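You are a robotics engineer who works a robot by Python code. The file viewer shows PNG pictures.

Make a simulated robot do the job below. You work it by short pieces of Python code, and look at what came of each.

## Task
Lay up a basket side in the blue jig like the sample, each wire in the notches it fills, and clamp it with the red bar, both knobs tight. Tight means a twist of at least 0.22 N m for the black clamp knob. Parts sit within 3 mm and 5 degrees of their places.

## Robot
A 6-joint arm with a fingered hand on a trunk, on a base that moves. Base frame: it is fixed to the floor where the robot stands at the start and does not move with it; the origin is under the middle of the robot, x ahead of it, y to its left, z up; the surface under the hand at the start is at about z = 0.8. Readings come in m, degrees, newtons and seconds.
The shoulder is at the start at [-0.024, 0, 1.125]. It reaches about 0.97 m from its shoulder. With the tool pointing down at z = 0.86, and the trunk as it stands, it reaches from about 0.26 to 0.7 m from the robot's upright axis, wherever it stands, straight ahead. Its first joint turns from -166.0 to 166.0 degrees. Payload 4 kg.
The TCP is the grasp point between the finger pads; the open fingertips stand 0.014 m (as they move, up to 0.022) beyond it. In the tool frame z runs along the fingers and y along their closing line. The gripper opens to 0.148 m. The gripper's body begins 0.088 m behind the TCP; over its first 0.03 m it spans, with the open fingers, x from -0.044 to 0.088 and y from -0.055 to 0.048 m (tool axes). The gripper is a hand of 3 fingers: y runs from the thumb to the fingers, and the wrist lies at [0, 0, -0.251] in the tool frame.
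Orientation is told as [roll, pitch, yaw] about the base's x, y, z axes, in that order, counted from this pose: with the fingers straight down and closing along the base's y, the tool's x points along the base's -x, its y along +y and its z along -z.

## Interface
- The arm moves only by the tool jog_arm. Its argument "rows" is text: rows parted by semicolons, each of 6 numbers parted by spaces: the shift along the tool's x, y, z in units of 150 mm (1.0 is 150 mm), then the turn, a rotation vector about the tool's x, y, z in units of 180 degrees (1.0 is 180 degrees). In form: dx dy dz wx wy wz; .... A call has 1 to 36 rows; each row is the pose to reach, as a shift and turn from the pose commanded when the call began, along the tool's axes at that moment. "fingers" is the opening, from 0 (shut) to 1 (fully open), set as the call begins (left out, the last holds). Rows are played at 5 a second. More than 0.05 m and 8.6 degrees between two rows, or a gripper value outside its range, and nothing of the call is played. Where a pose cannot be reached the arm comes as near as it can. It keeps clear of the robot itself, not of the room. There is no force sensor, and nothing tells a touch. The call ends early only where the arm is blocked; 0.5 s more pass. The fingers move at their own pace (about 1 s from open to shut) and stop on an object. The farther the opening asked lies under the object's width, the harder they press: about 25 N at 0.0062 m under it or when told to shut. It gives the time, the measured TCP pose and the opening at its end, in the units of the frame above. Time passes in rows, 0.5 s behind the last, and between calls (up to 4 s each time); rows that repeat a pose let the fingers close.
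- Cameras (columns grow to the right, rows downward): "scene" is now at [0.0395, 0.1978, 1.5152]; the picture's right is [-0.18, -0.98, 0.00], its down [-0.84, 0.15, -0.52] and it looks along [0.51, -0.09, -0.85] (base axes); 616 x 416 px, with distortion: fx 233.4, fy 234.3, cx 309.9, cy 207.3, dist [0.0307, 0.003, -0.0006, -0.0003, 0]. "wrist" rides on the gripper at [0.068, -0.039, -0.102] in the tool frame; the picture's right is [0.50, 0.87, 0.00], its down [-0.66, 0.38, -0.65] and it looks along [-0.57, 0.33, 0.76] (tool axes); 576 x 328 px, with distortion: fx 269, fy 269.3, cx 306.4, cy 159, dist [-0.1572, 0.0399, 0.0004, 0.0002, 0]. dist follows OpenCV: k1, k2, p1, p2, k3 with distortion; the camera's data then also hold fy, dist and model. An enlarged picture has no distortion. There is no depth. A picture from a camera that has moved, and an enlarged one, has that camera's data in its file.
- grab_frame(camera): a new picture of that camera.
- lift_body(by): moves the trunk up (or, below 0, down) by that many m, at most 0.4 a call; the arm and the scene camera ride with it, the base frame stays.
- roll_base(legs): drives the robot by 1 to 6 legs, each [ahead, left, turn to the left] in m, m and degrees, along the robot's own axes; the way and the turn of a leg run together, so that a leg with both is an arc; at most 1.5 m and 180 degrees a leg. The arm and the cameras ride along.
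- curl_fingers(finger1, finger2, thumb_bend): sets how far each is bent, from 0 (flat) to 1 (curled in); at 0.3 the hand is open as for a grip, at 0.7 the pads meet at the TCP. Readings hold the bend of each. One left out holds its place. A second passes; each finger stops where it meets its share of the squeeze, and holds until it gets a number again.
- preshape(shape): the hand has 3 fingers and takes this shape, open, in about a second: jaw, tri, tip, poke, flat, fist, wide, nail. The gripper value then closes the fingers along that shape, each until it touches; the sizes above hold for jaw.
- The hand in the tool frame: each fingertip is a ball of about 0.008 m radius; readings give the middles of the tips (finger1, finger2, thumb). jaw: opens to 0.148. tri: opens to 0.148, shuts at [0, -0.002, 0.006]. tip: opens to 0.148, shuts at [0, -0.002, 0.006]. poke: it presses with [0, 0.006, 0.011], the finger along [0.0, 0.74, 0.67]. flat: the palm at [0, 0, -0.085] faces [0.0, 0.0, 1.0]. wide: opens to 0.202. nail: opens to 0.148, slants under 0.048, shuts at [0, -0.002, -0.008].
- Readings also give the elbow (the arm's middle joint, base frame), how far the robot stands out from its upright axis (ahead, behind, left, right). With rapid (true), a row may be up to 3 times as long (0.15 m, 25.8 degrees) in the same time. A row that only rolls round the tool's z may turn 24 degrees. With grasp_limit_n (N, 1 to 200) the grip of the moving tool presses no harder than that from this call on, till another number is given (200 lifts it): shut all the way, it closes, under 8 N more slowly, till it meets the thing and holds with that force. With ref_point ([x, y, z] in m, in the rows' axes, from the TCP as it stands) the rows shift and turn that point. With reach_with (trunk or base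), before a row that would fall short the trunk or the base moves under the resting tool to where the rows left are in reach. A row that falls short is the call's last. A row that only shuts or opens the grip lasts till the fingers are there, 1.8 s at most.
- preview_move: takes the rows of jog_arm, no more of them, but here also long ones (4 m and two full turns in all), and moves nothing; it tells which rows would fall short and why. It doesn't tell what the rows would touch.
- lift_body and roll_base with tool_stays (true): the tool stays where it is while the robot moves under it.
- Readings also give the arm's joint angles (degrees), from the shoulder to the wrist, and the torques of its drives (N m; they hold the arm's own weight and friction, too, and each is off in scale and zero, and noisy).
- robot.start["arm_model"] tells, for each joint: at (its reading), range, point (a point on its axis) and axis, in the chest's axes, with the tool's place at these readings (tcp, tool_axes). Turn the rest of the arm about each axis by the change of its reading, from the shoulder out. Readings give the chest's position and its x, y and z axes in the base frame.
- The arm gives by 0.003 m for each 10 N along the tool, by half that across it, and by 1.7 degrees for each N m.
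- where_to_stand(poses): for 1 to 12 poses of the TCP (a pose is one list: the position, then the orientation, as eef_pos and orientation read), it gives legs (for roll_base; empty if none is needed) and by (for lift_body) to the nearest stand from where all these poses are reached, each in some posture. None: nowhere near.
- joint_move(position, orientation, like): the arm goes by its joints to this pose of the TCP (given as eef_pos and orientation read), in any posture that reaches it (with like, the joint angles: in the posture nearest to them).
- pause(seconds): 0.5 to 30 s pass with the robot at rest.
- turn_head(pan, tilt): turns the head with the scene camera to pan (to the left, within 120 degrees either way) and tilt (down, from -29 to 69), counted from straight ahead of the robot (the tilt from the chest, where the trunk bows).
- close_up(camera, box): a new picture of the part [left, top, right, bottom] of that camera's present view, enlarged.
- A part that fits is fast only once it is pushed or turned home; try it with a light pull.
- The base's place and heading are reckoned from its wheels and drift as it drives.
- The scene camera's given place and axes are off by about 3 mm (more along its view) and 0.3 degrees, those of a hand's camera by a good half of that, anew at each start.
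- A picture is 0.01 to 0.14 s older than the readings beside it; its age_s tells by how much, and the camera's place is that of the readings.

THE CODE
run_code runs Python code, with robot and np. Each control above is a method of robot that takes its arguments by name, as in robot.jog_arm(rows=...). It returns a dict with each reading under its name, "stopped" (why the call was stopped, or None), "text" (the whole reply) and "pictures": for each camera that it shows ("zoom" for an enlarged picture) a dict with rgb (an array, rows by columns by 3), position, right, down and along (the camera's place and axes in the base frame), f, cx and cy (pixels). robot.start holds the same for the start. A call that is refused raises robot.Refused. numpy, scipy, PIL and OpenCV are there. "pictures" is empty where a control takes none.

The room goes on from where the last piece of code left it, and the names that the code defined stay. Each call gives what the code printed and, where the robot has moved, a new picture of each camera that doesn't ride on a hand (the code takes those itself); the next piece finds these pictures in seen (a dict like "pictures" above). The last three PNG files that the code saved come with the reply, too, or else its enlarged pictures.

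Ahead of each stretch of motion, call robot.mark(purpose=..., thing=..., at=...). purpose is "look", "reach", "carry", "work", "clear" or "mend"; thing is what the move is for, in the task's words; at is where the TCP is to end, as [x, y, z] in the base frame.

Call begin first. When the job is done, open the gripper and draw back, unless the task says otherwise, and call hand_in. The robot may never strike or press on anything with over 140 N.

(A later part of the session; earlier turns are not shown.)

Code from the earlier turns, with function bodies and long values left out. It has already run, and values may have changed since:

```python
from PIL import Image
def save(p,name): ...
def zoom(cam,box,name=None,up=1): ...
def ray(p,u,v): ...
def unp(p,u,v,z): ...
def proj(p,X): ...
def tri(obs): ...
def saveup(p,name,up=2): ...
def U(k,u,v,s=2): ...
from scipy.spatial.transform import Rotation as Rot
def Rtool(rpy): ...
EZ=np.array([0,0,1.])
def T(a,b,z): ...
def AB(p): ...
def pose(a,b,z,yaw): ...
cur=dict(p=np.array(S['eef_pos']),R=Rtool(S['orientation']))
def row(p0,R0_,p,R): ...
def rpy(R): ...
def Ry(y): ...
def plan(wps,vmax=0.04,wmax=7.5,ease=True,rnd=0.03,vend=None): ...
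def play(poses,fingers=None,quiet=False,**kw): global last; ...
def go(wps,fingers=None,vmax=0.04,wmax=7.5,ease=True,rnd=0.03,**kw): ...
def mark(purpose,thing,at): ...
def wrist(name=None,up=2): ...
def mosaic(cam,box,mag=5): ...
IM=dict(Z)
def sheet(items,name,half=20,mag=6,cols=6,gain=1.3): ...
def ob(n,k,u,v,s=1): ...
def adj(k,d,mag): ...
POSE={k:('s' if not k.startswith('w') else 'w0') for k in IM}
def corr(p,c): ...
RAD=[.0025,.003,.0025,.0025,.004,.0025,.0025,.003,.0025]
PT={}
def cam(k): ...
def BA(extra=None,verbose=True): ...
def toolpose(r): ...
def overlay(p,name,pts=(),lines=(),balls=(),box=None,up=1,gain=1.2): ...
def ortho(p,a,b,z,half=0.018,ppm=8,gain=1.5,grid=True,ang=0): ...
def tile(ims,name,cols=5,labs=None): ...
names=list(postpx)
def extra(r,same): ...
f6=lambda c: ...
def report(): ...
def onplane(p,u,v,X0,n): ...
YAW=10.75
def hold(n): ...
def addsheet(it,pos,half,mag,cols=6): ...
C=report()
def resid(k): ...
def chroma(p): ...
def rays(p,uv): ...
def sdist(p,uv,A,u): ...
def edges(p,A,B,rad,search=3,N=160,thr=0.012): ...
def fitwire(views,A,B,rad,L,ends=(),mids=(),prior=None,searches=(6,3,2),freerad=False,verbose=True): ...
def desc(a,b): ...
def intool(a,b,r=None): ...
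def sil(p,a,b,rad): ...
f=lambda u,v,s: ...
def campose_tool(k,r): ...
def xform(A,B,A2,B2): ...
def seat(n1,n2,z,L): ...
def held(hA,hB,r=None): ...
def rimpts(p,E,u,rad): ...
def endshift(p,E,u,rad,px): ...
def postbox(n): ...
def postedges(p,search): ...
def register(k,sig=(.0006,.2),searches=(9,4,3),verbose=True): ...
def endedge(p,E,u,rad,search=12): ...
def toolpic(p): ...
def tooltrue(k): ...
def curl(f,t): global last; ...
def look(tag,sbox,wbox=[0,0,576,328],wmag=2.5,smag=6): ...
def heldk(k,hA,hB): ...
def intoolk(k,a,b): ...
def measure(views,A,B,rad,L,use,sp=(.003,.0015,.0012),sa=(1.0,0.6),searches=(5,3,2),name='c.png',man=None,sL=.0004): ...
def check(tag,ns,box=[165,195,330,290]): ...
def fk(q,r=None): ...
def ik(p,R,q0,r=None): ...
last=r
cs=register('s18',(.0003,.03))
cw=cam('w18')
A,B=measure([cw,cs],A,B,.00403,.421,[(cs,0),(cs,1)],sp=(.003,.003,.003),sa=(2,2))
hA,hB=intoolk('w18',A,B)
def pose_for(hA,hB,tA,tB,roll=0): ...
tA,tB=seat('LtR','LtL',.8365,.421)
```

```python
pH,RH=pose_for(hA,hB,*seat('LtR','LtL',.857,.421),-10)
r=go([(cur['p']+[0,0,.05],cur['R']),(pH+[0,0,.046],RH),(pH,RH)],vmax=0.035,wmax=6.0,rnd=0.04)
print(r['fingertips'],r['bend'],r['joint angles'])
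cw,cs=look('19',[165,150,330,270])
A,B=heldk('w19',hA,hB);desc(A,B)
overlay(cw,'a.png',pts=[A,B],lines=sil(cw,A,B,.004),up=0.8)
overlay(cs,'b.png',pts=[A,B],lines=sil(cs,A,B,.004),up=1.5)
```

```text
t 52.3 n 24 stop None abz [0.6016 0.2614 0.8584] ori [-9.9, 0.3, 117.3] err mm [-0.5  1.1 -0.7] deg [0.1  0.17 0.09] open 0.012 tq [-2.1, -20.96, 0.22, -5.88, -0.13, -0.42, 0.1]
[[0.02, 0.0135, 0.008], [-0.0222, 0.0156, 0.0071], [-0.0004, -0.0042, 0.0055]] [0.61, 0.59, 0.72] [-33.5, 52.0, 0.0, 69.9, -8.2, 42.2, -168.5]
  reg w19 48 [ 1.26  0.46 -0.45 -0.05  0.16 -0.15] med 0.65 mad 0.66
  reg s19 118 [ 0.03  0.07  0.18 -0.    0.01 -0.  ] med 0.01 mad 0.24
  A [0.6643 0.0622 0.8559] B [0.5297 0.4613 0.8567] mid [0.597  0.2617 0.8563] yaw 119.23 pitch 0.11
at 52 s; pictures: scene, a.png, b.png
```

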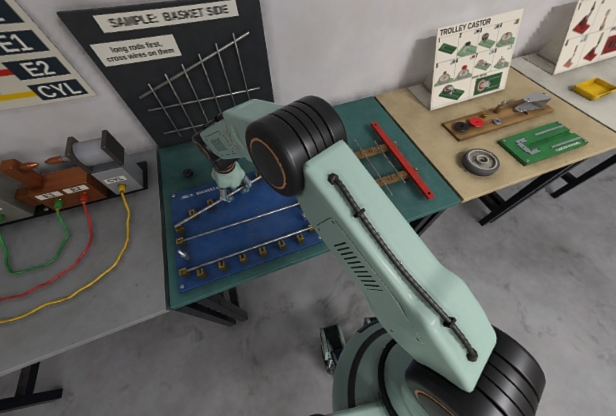

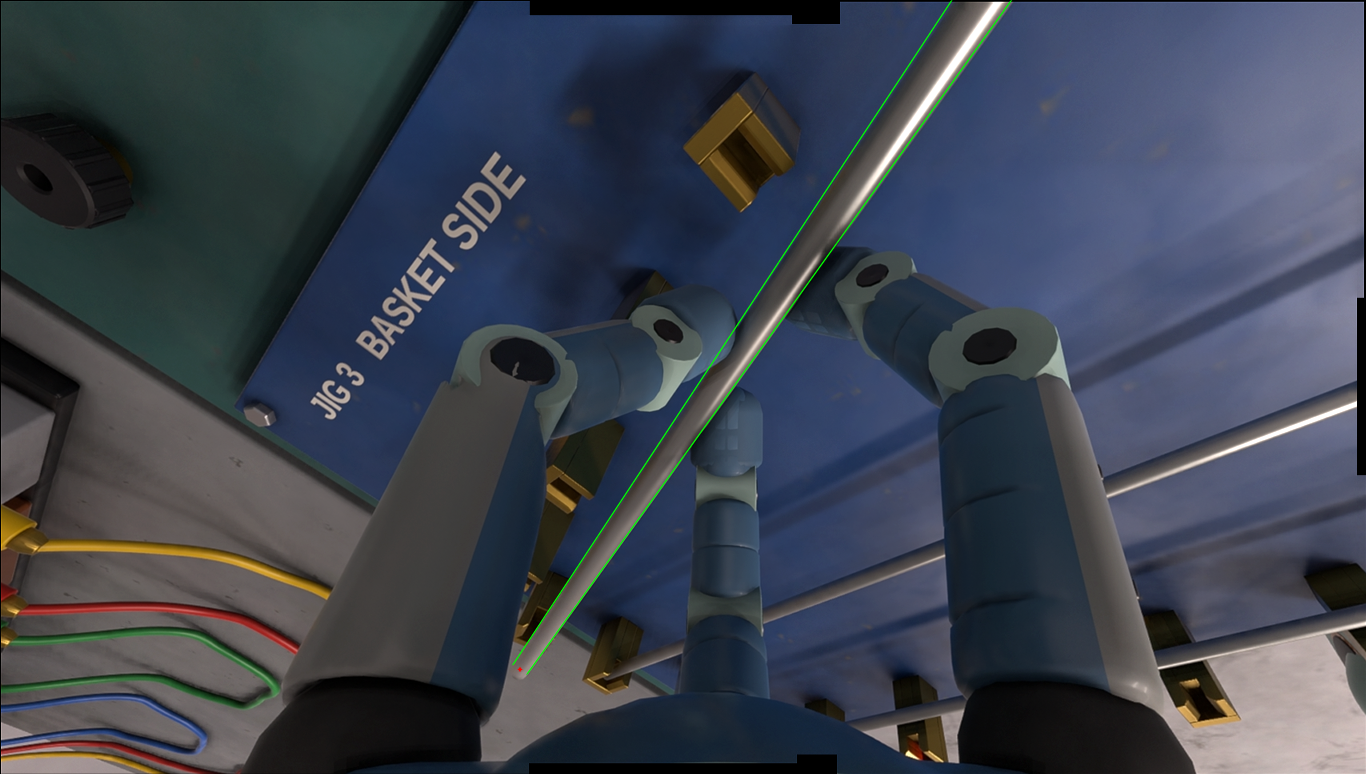

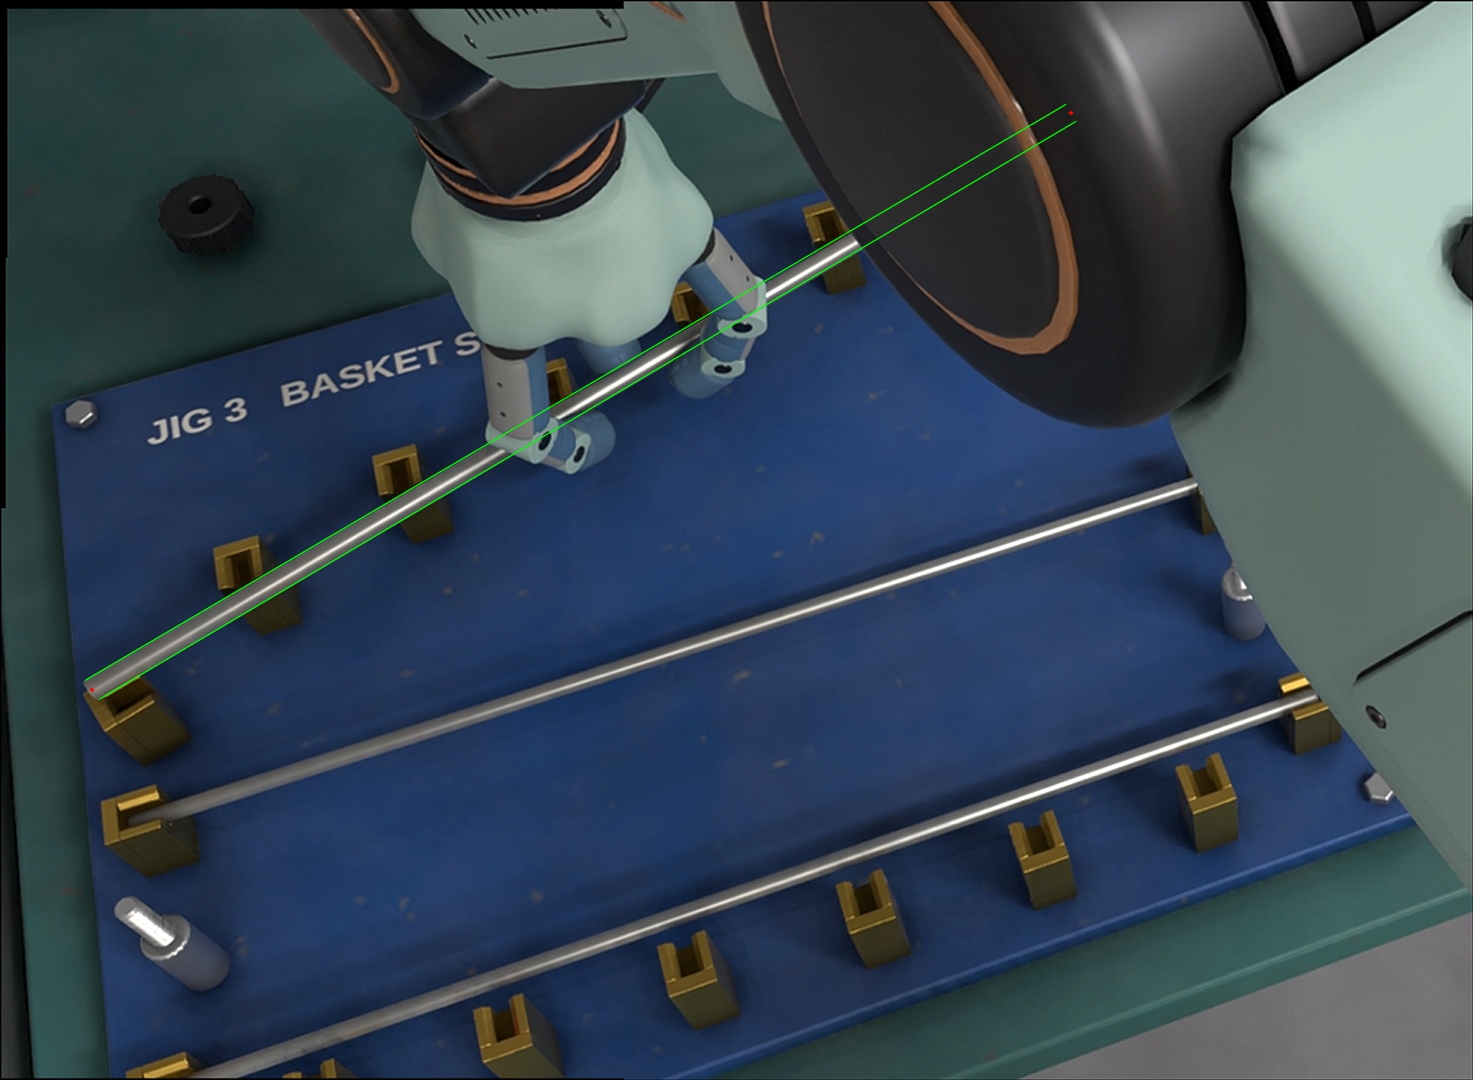

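```python
A,B=measure([cw,cs],A,B,.00403,.4212,[(cs,1),(cw,1)],searches=(7,4,2));hA,hB=intoolk('w19',A,B)
desc(*seat('LtR','LtL',.8365,.421))
def allposts(c): return [x for n in names for x in postbox(n) if (x-c['position'])@c['along']>.04]
overlay(cw,'a.png',pts=[A,B]+allposts(cw),lines=sil(cw,A,B,.004),box=[600,50,1100,900],up=1.4,gain=1.9)
overlay(cw,'b.png',pts=[A,B]+allposts(cw),box=[950,650,1700,967],up=1.8,gain=1.9)
```

```text
dx mm [ 0.8  0.4 -0.1] deg [-0.06  0.11] dL,dr [0.01 0.01 0.06] sd [0.3 0.1 0.4] [0.11 0.21] edges [196, 206] endres [-0.] cost 1.9
  A [0.6634 0.0627 0.8554] B [0.5292 0.462  0.857 ] mid [0.5963 0.2624 0.8562] yaw 119.18 pitch 0.22
  in tool [ 0.2081 -0.0024  0.0048] [-0.2128  0.0106 -0.0018] mid [-0.0023  0.0041  0.0015]  true-cmd [-1.6  0.9 -0.7]
  A [0.6656 0.0613 0.8365] B [0.5316 0.4604 0.8365] mid [0.5986 0.2608 0.8365] yaw 119.16 pitch 0.0
at 52 s; pictures: c.png, a.png, b.png
```

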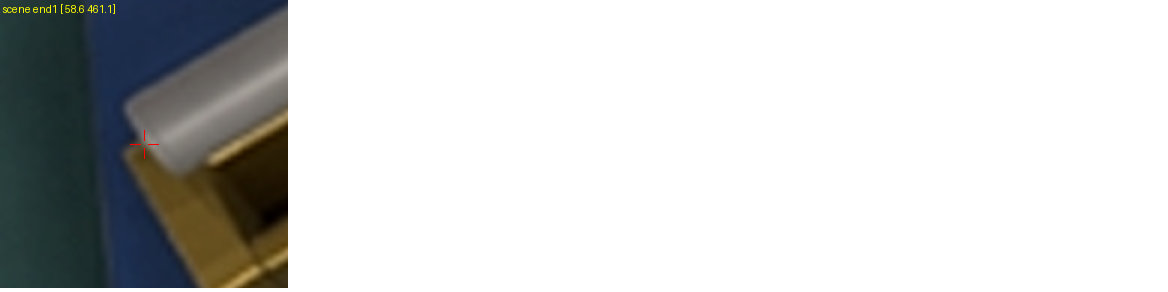

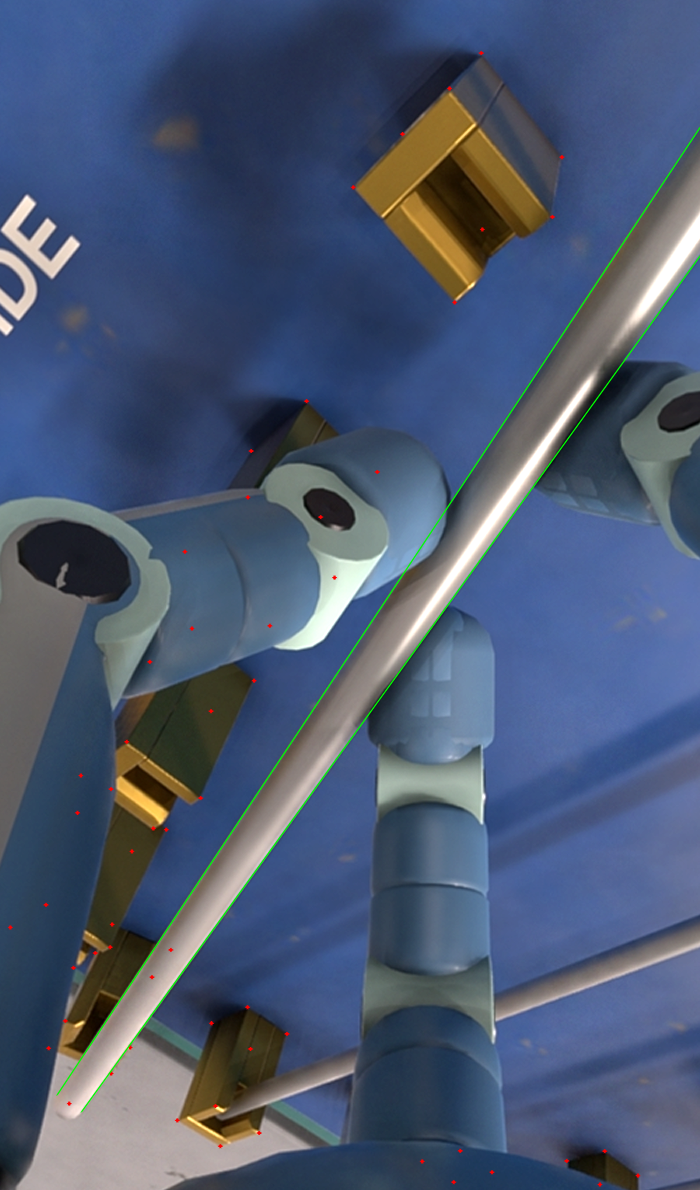

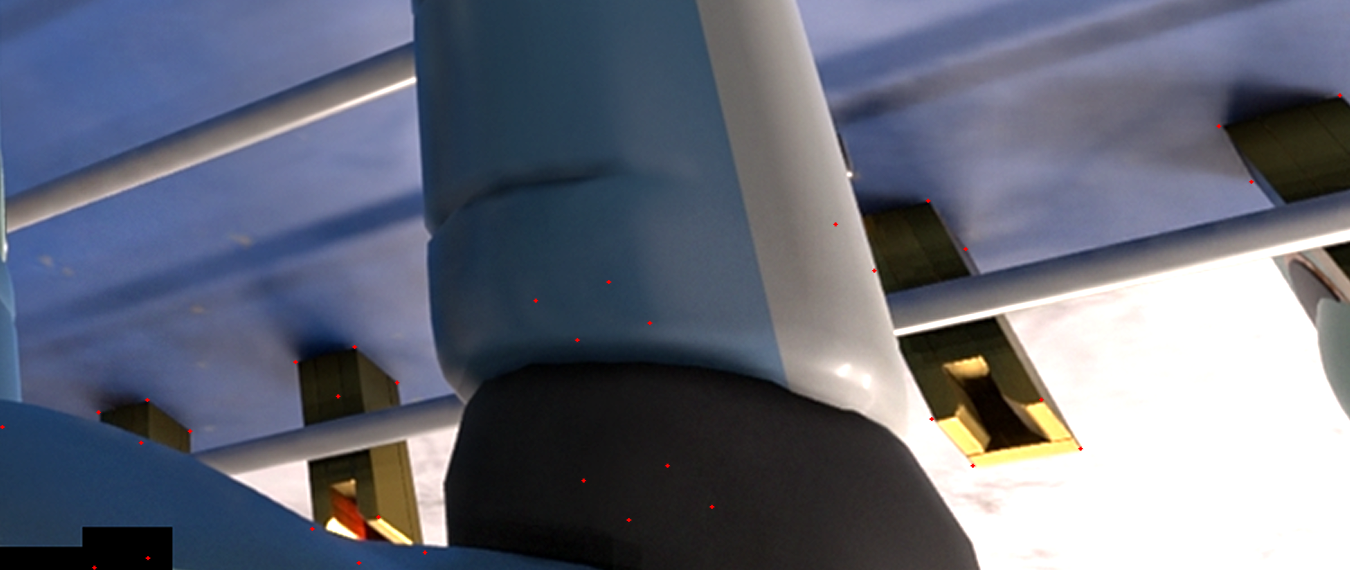

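```python
off=T(-.0005,.0003,0)
tA,tB=seat('LtR','LtL',.8505,.421);w1=xform(A,B,tA+off,tB+off)
tA,tB=seat('LtR','LtL',.8368,.421);w2=xform(A,B,tA+off,tB+off)
r=go([w1,w2],vmax=0.004,rnd=0.002)
print(r['fingertips'])
cw,cs=look('20',[165,150,330,270])
A,B=heldk('w20',hA,hB);desc(A,B)
A,B=measure([cw,cs],A,B,.00403,.4212,[],sp=(.0005,.0015,.002),name=None);intoolk('w20',A,B)
sheet([(n,c,*proj(c,C[n])[0]) for n,c in [('LtL',cs),('LtL',cw),('LtR',cs)]],'c.png',half=30,mag=6,cols=4)
overlay(cs,'b.png',lines=sil(cs,*seat('LtR','LtL',.8365,.421),.004),up=1.3)
```

```text
t 53.9 n 7 stop None abz [0.6031 0.2596 0.8386] ori [-10.0, 0.3, 117.3] err mm [-0.8  0.5 -1.2] deg [0.34 0.19 0.11] open 0.0113 tq [-2.11, -21.08, 0.24, -5.88, -0.09, -0.35, 0.12]
[[0.02, 0.0135, 0.008], [-0.0227, 0.0135, 0.0076], [-0.0002, -0.0046, 0.0037]]
  reg w20 43 [ 0.08  0.29  0.46  0.04  0.46 -0.09] med 0.18 mad 0.39
  reg s20 113 [ 0.01  0.07  0.25 -0.01  0.01 -0.  ] med -0.02 mad 0.25
  A [0.6661 0.0607 0.8366] B [0.5315 0.4598 0.8366] mid [0.5988 0.2603 0.8366] yaw 119.24 pitch -0.0
  dx mm [-0.   0.2  0.1] deg [-0.    0.13] dL,dr [-0.    0.01  0.07] sd [0.5 0.1 0.4] [0.1  0.21] edges [179, 199] endres [] cost 2.0
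  A [0.6659 0.0606 0.8363] B [0.5313 0.4598 0.8372] mid [0.5986 0.2602 0.8367] yaw 119.24 pitch 0.13
  in tool [ 0.2081 -0.0022  0.0052] [-0.2128  0.0106 -0.0024] mid [-0.0023  0.0042  0.0014]  true-cmd [-0.9  0.1 -0.9]
at 54 s; pictures: scene, c.png, b.png
```

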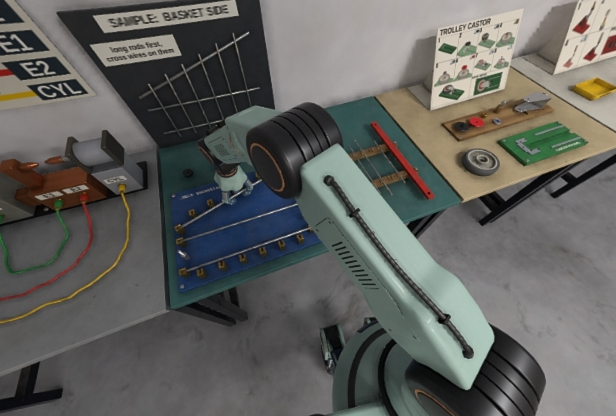

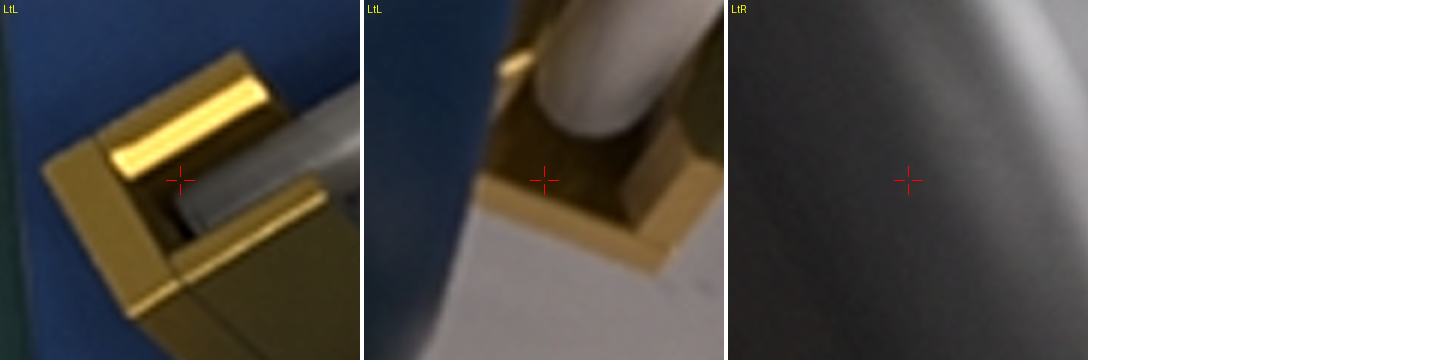

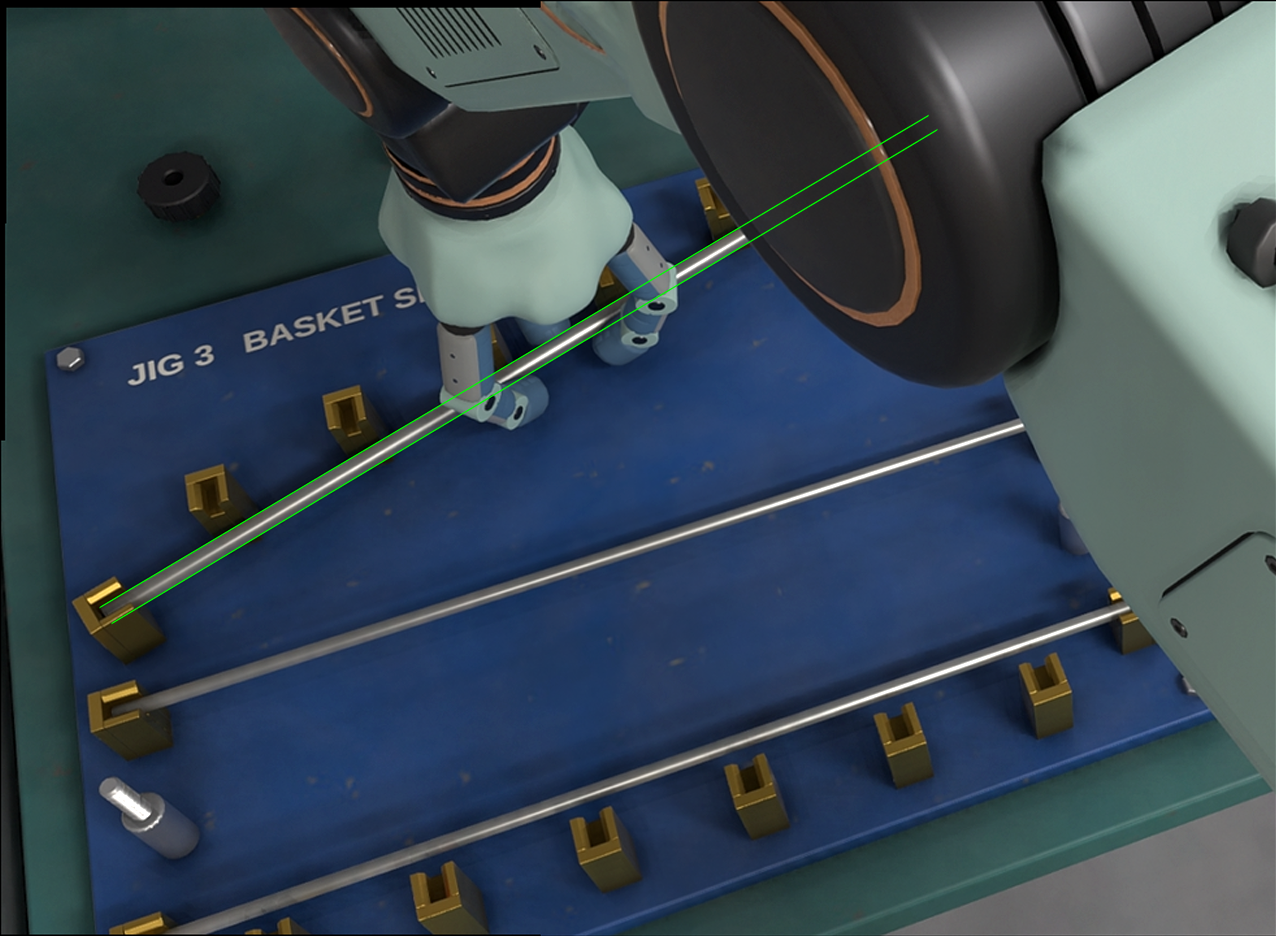

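```python
mark('clear','thick long rod',cur['p']+[0,0,.05])
r=curl(0.535,0.68)
WI=[2,8,5,0,6,3];AMID=0.4851
GRIP=[AMID-.0145,AMID-.0145,AMID+.0145,AMID+.0145,AMID+.0145,AMID+.043]
def wmid(i): return AB((PT['n%d'%i]+PT['f%d'%i])/2)
def wlen(i): return float(np.linalg.norm(PT['n%d'%i]-PT['f%d'%i]))
def pickpos(j,y=.006,z=.828):
    m=wmid(WI[j]);e=GRIP[j]-AB((C['N%d'%j]+C['F%d'%j])/2)[0];return T(m[0]+e,m[1]-y,z)
pk=pickpos(0);print(AB(pk))
mark('reach','cross wire 1 (shortest)',pk)
p0,Rc=cur['p'].copy(),cur['R'].copy()
r=go([(p0-Rc[:,2]*.03,Rc),(p0-Rc[:,2]*.04+[0,0,.025],Rot.from_rotvec(-EZ*.1).as_matrix()@Rc),(pk+[0,0,.07],Ry(YAW)),(pk+[0,0,.028],Ry(YAW))],vmax=0.035,wmax=7.5,rnd=0.03)
print(r['fingertips'])
def hoverlook(tag,i,name='a.png'):
    k='w'+tag;IM[k]=mosaic('wrist',[130,0,480,300],2.5);POSE[k]=k
    p,R=tooltrue(k);tips=[p+R@np.array(t) for t in last['fingertips']];print('pic',AB(p))
    overlay(cam(k),name,pts=list(PT[n] for n in PT if n[0] in 'fr'),balls=[(t,.008) for t in tips],lines=sil(cam(k),PT['n%d'%i],PT['f%d'%i],RAD[i]),up=1.0)
hoverlook('21',2)
cs=check('21',['LtL','LtR'],[165,150,330,270])
```

```text
curl t 55.2 [[0.0278, 0.016, 0.0055], [-0.0322, 0.019, 0.006], [0.0002, -0.0124, 0.0064]] [0.57, 0.54, 0.68] 0.0243 None
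[ 0.5596 -0.113   0.828 ]
t 59.4 n 19 stop None abz [ 0.5605 -0.1143  0.857 ] ori [0.0, -0.2, 11.0] err mm [ 0.9 -1.2  1. ] deg [ 0.04 -0.2   0.25] open 0.0312 tq [-0.79, -18.59, -0.02, -5.16, -0.15, -0.2, 0.07]
[[0.0345, 0.0195, 0.0055], [-0.0341, 0.0195, 0.0064], [0.0002, -0.0124, 0.0064]]
pic [ 0.5605 -0.114   0.856 ]
at 59 s; pictures: scene, a.png, c.png
```

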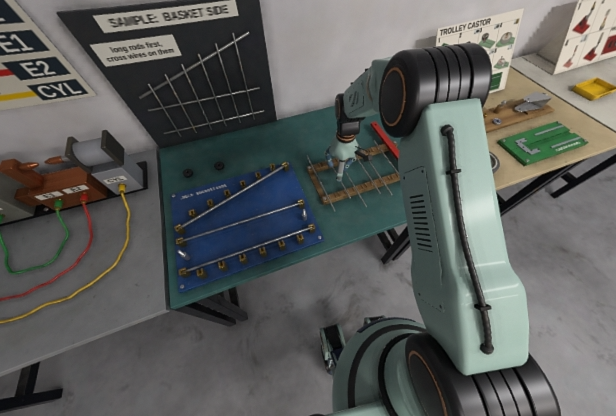

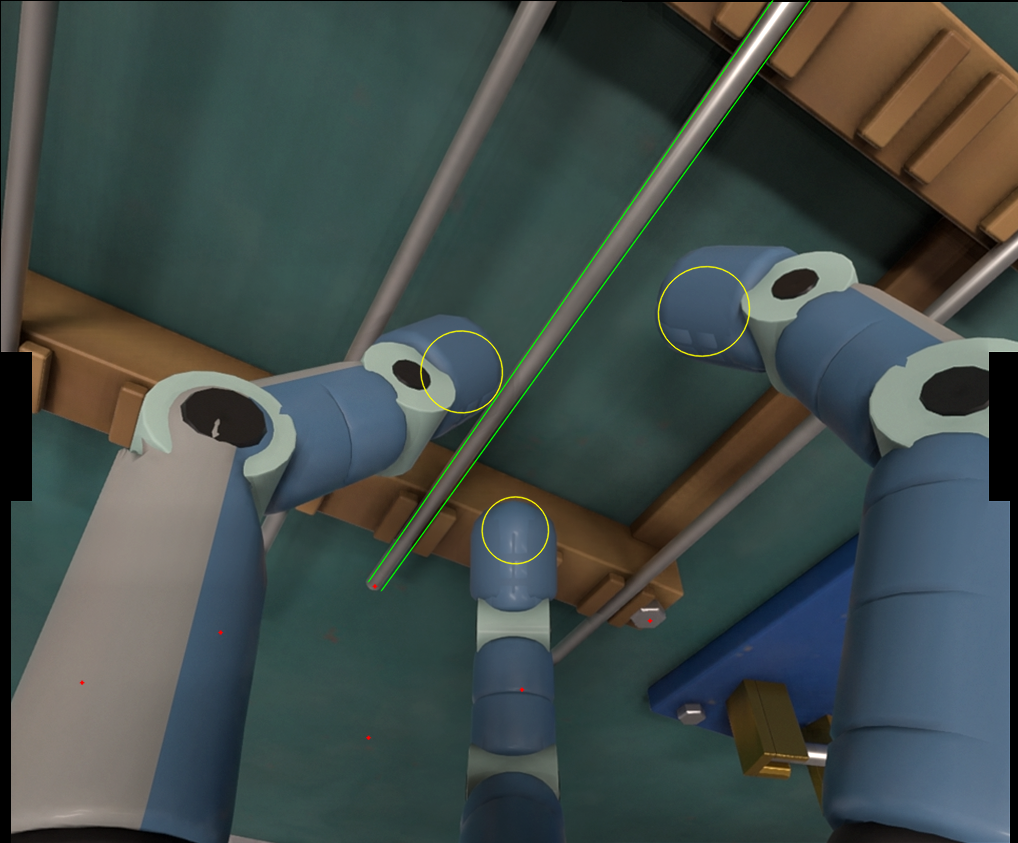

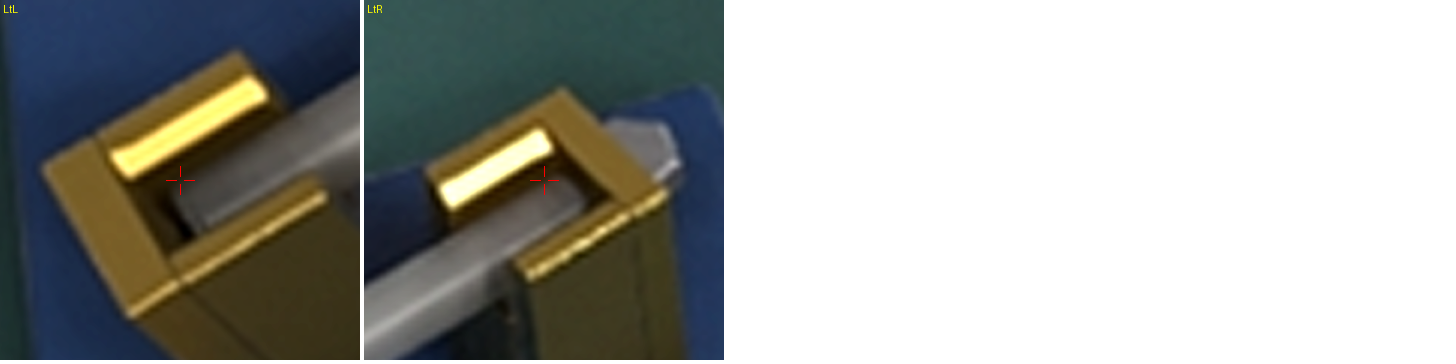

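```python
def pick(j,tag,f=.607,t=.78,lim=5,**kw):
    global hA,hB,A,B
    i=WI[j]
    go([(pickpos(j,**kw),Ry(YAW))],vmax=0.012,grasp_limit_n=lim)
    curl(f,t)
    k='w'+tag+'a';IM[k]=mosaic('wrist',[190,0,440,280],2.5);POSE[k]=k
    p,R=tooltrue(k);pr,Rr=toolpose(last);print('pic',AB(p),'read',AB(pr),'cmd',AB(cur['p']))
    p=(p+pr+cur['p'])/3;R=cur['R'];hA,hB=R.T@(PT['n%d'%i]-p),R.T@(PT['f%d'%i]-p);print(hA,hB)
    im1=overlay(cam(k),None,lines=sil(cam(k),*heldk(k,hA,hB),RAD[i]),up=.9)
    mark('carry','cross wire %d'%(j+1),T(GRIP[j],AB(C['N%d'%j])[1]-.006,.846))
    r=go([(cur['p']+[0,0,.025],cur['R'])],vmax=0.012)
    print(r['fingertips'],r['bend'])
    k='w'+tag+'b';IM[k]=mosaic('wrist',[190,0,440,280],2.5);POSE[k]=k
    A,B=heldk(k,hA,hB)
    im2=overlay(cam(k),None,pts=[B],lines=sil(cam(k),A,B,RAD[i]),up=.9)
    tile([Image.fromarray(im1),Image.fromarray(im2)],'a.png',2)
pick(0,'22')
```

```text
t 60.7 n 5 stop None abz [ 0.5601 -0.1121  0.8276] ori [0.0, -0.3, 11.0] err mm [ 0.5  1.  -0.4] deg [ 0.06 -0.29  0.25] open 0.0312 tq [-0.07, -19.55, 0.15, -4.83, -0.03, -0.22, 0.03]
curl t 62.0 [[0.027, 0.0156, 0.0057], [-0.0277, 0.0158, 0.0053], [0.0001, -0.0008, 0.0008]] [0.57, 0.57, 0.74] 0.0175 None
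pic [ 0.56   -0.1132  0.8279] read [ 0.5593 -0.113   0.828 ] cmd [ 0.5596 -0.113   0.828 ]
[0.1104 0.0061 0.0015] [-0.102   0.006   0.0015]
t 63.4 n 5 stop None abz [ 0.5607 -0.111   0.8531] ori [0.0, -0.3, 11.0] err mm [1.1 2.  0.1] deg [ 0.06 -0.29  0.25] open 0.0165 tq [-0.54, -18.54, 0.06, -4.84, -0.06, -0.13, 0.1]
[[0.0262, 0.0165, 0.0063], [-0.0275, 0.0166, 0.0069], [0.0002, -0.0003, 0.0008]] [0.58, 0.57, 0.74]
at 63 s; pictures: scene, a.png
```

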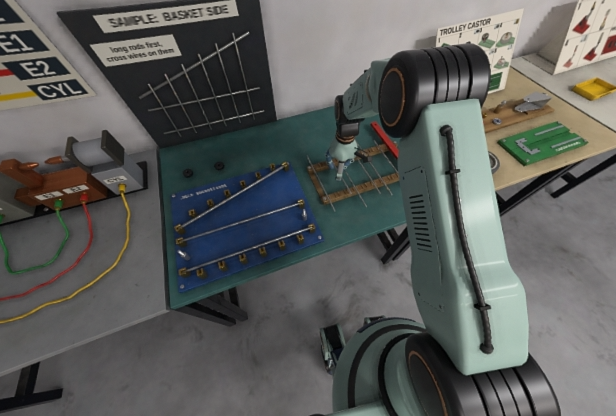

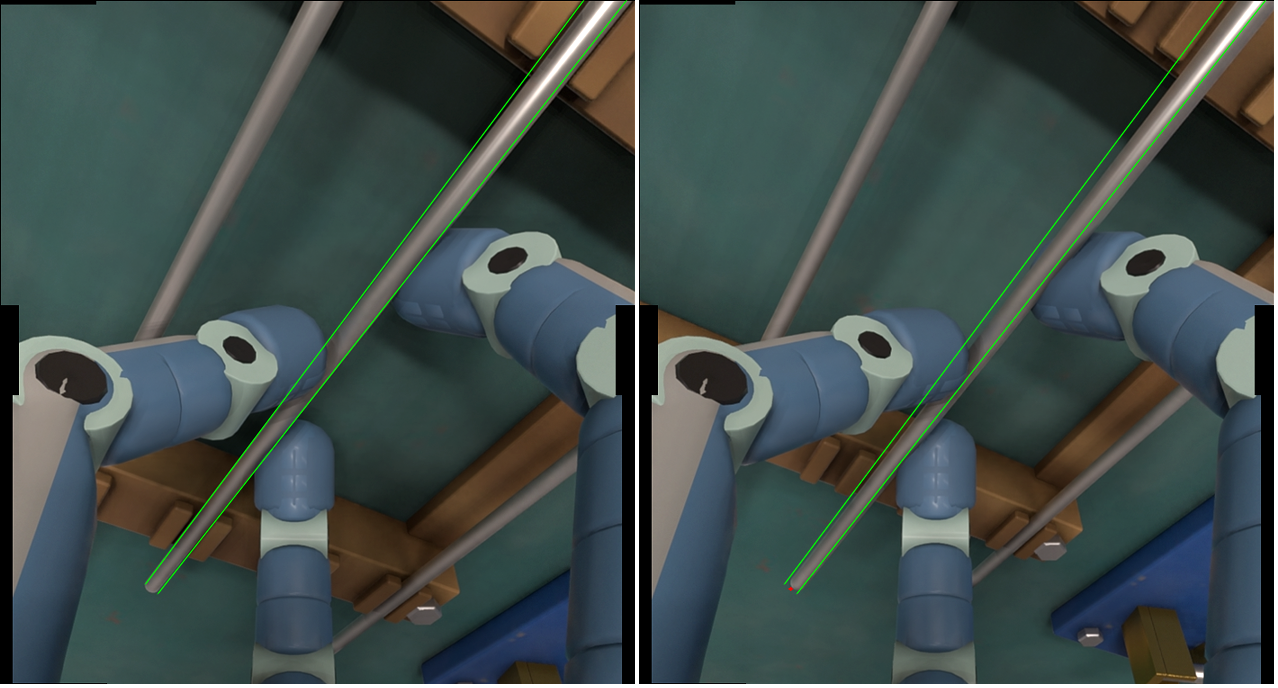

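```python
def inhand(j,tag,use=(0,1)):
    global hA,hB,A,B,cw,cs
    i=WI[j];k='s'+tag+'b';IM[k]=mosaic('scene',[280,120,410,225],6);POSE[k]='s';cs=register(k,(.0003,.03),verbose=False);cw=cam('w'+tag+'b')
    A,B=heldk('w'+tag+'b',hA,hB)
    A,B=measure([cw,cs],A,B,.00253,wlen(i),[(cs,e) for e in use]+[(cw,1)],sp=(.002,.003,.003),sa=(2,2),searches=(20,10,4,2));hA,hB=intoolk('w'+tag+'b',A,B)
    tile([Image.fromarray(overlay(cs,None,pts=[A,B],lines=sil(cs,A,B,.0025),up=1)),Image.fromarray(overlay(cw,None,pts=[A,B],lines=sil(cw,A,B,.0025),up=.8))],'b.png',2)
inhand(0,'22',use=(0,))
```

```text
dx mm [ 0.9  1.7 -0.6] deg [ 0.24 -1.35] dL,dr [ 0.02  0.01 -0.  ] sd [0.4 0.1 0.3] [0.13 0.17] edges [266, 216] endres [-0.  -0.1] cost 3.2
  A [ 0.4502 -0.1067  0.8531] B [ 0.6626 -0.1048  0.8488] mid [ 0.5564 -0.1057  0.8509] yaw 11.12 pitch -1.17
  in tool [ 0.1095  0.0074 -0.0004] [-0.1028  0.0082  0.0045] mid [0.0033 0.0078 0.0021]  true-cmd [ 0.2 -0.4  0. ]
at 63 s; pictures: c.png, b.png
```

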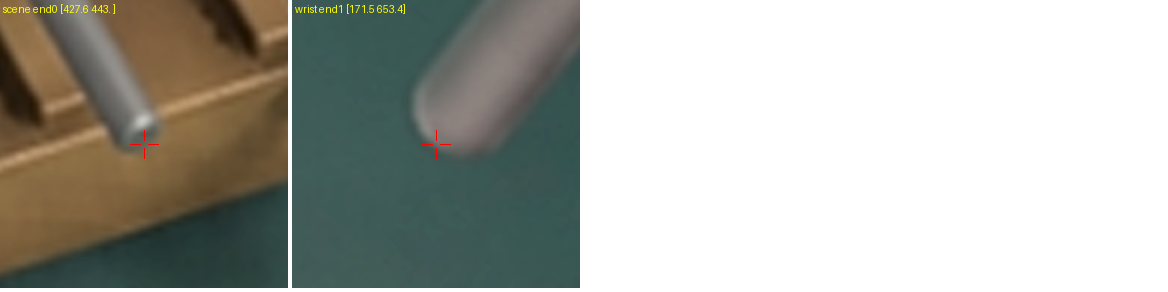

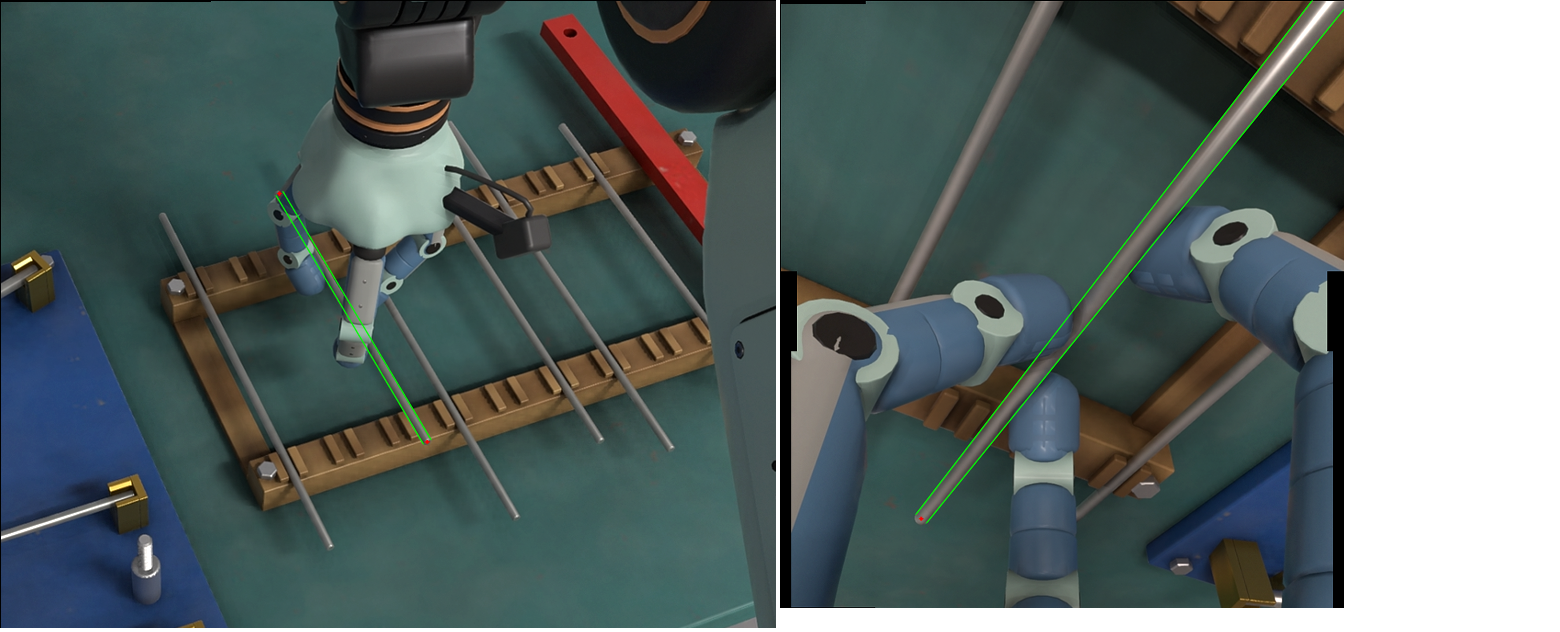

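```python
r=go([(cur['p']+[0,0,.035],cur['R'])],vmax=0.015)
print(r['fingertips'],r['bend'])
k='w22c';IM[k]=mosaic('wrist',[190,0,440,280],2.5);POSE[k]=k
A,B=heldk(k,hA,hB);overlay(cam(k),'a.png',pts=[B],lines=sil(cam(k),A,B,.0025),up=1.3)
```

```text
t 64.9 n 5 stop None abz [ 0.5608 -0.1124  0.8876] ori [0.0, -0.3, 11.0] err mm [ 1.2  0.7 -0.4] deg [ 0.06 -0.29  0.25] open 0.0165 tq [-0.23, -18.38, 0.08, -5.7, -0.09, -0.02, 0.03]
[[0.0262, 0.0165, 0.0063], [-0.0275, 0.0166, 0.0069], [0.0002, -0.0003, 0.0008]] [0.58, 0.57, 0.74]
at 65 s; pictures: scene, a.png
```

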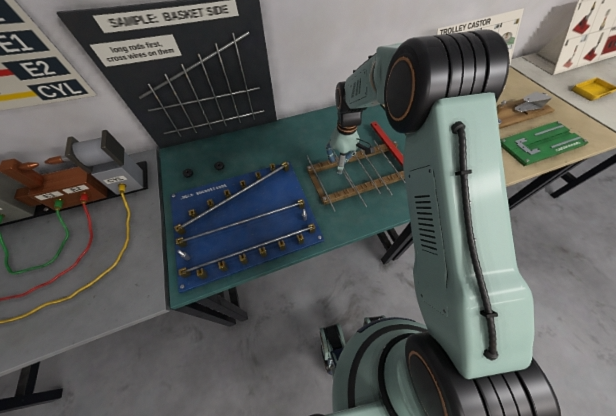

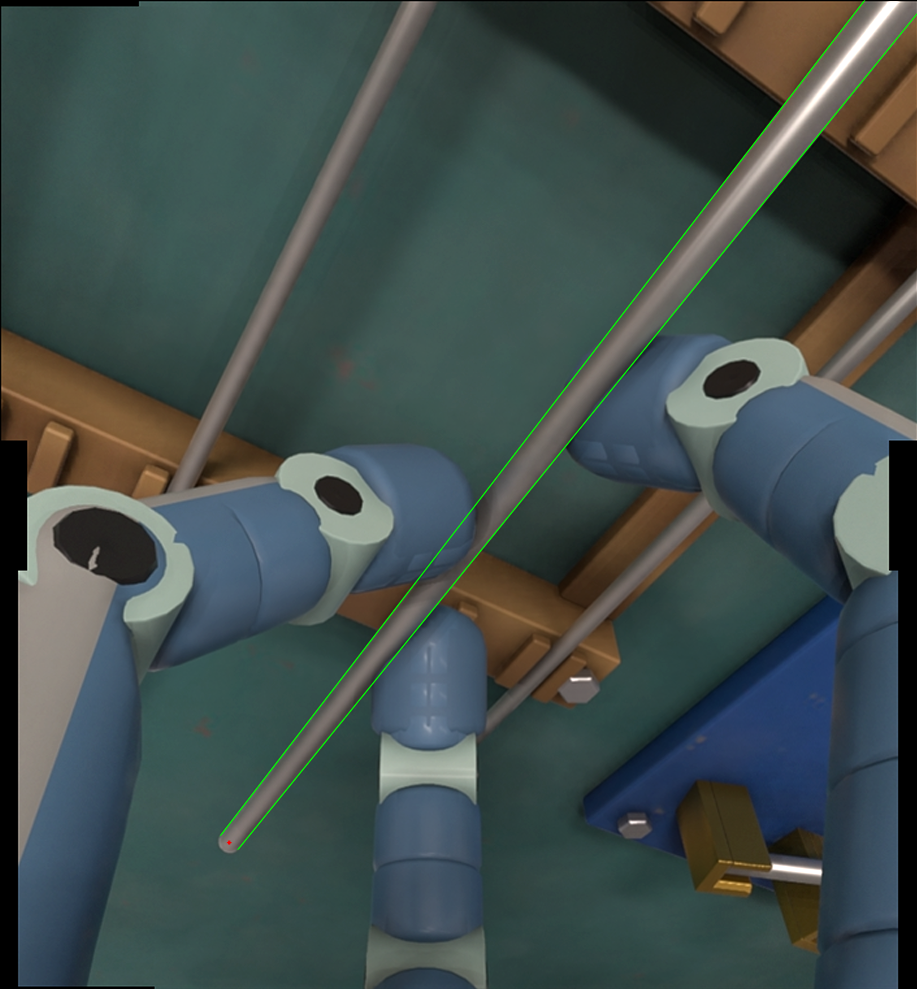

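```python
def cseat(j,z): return seat('N%d'%j,'F%d'%j,z,wlen(WI[j]))
SB=[165,160,325,285]
def carry(j,tag,use=((1,0),(1,1),(0,1)),zh=.859):
    global hA,hB,A,B,cw,cs
    pH,RH=pose_for(hA,hB,*cseat(j,zh))
    p0=cur['p'];r=go([(np.array([p0[0],p0[1],.903]),cur['R']),(np.array([pH[0],pH[1],.903]),RH),(pH,RH)],vmax=0.038,wmax=6.0,rnd=0.035)
    print(r['fingertips'])
    cw,cs=look(tag,SB)
    A,B=heldk('w'+tag,hA,hB);desc(A,B)
    A,B=measure([cw,cs],A,B,.00253,wlen(WI[j]),[((cw,cs)[c],e) for c,e in use],sp=(.001,.001,.001),sa=(.6,.6),searches=(6,4,2));hA,hB=intoolk('w'+tag,A,B)
    desc(*cseat(j,zh))
    overlay(cw,'a.png',pts=[A,B]+allposts(cw),lines=sil(cw,A,B,.0025),up=0.8,gain=1.5)
    overlay(cs,'b.png',pts=[A,B],lines=sil(cs,A,B,.0025),up=1.3)
carry(0,'23')
```

```text
t 68.9 n 18 stop None abz [0.4686 0.4046 0.8597] ori [0.2, -1.2, 10.9] err mm [-1.   1.6 -1.4] deg [0.17 0.17 0.35] open 0.0165 tq [-2.3, -20.0, -0.09, -5.17, 0.0, -0.16, 0.06]
[[0.0262, 0.0165, 0.0063], [-0.0275, 0.0166, 0.0069], [0.0002, -0.0003, 0.0008]]
  reg w23 105 [ 1.14  1.13 -1.39  0.15  0.05 -0.12] med 0.25 mad 0.29
  reg s23 52 [ 0.11  0.04 -0.03 -0.01  0.01 -0.01] med 0.01 mad 0.25
  A [0.3578 0.4114 0.8588] B [0.5701 0.4137 0.8575] mid [0.4639 0.4126 0.8581] yaw 11.23 pitch -0.35
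  dx mm [ 1.8  0.9 -2.2] deg [-0.19  0.92] dL,dr [1.04 0.01 0.05] sd [0.4 0.3 0.6] [0.16 0.26] edges [180, 169] endres [-1.4 -4.8  3.4] cost 30.6
  A [0.359  0.4127 0.8549] B [0.5724 0.4143 0.8571] mid [0.4657 0.4135 0.856 ] yaw 11.03 pitch 0.58
  in tool [0.1083 0.0086 0.0035] [-0.1051  0.0087  0.005 ] mid [0.0016 0.0087 0.0043]  true-cmd [-2.4  1.9 -0.9]
  A [0.3602 0.4104 0.859 ] B [0.5726 0.4111 0.859 ] mid [0.4664 0.4107 0.859 ] yaw 10.77 pitch 0.0
at 69 s; pictures: scene, c.png, a.png, b.png
```

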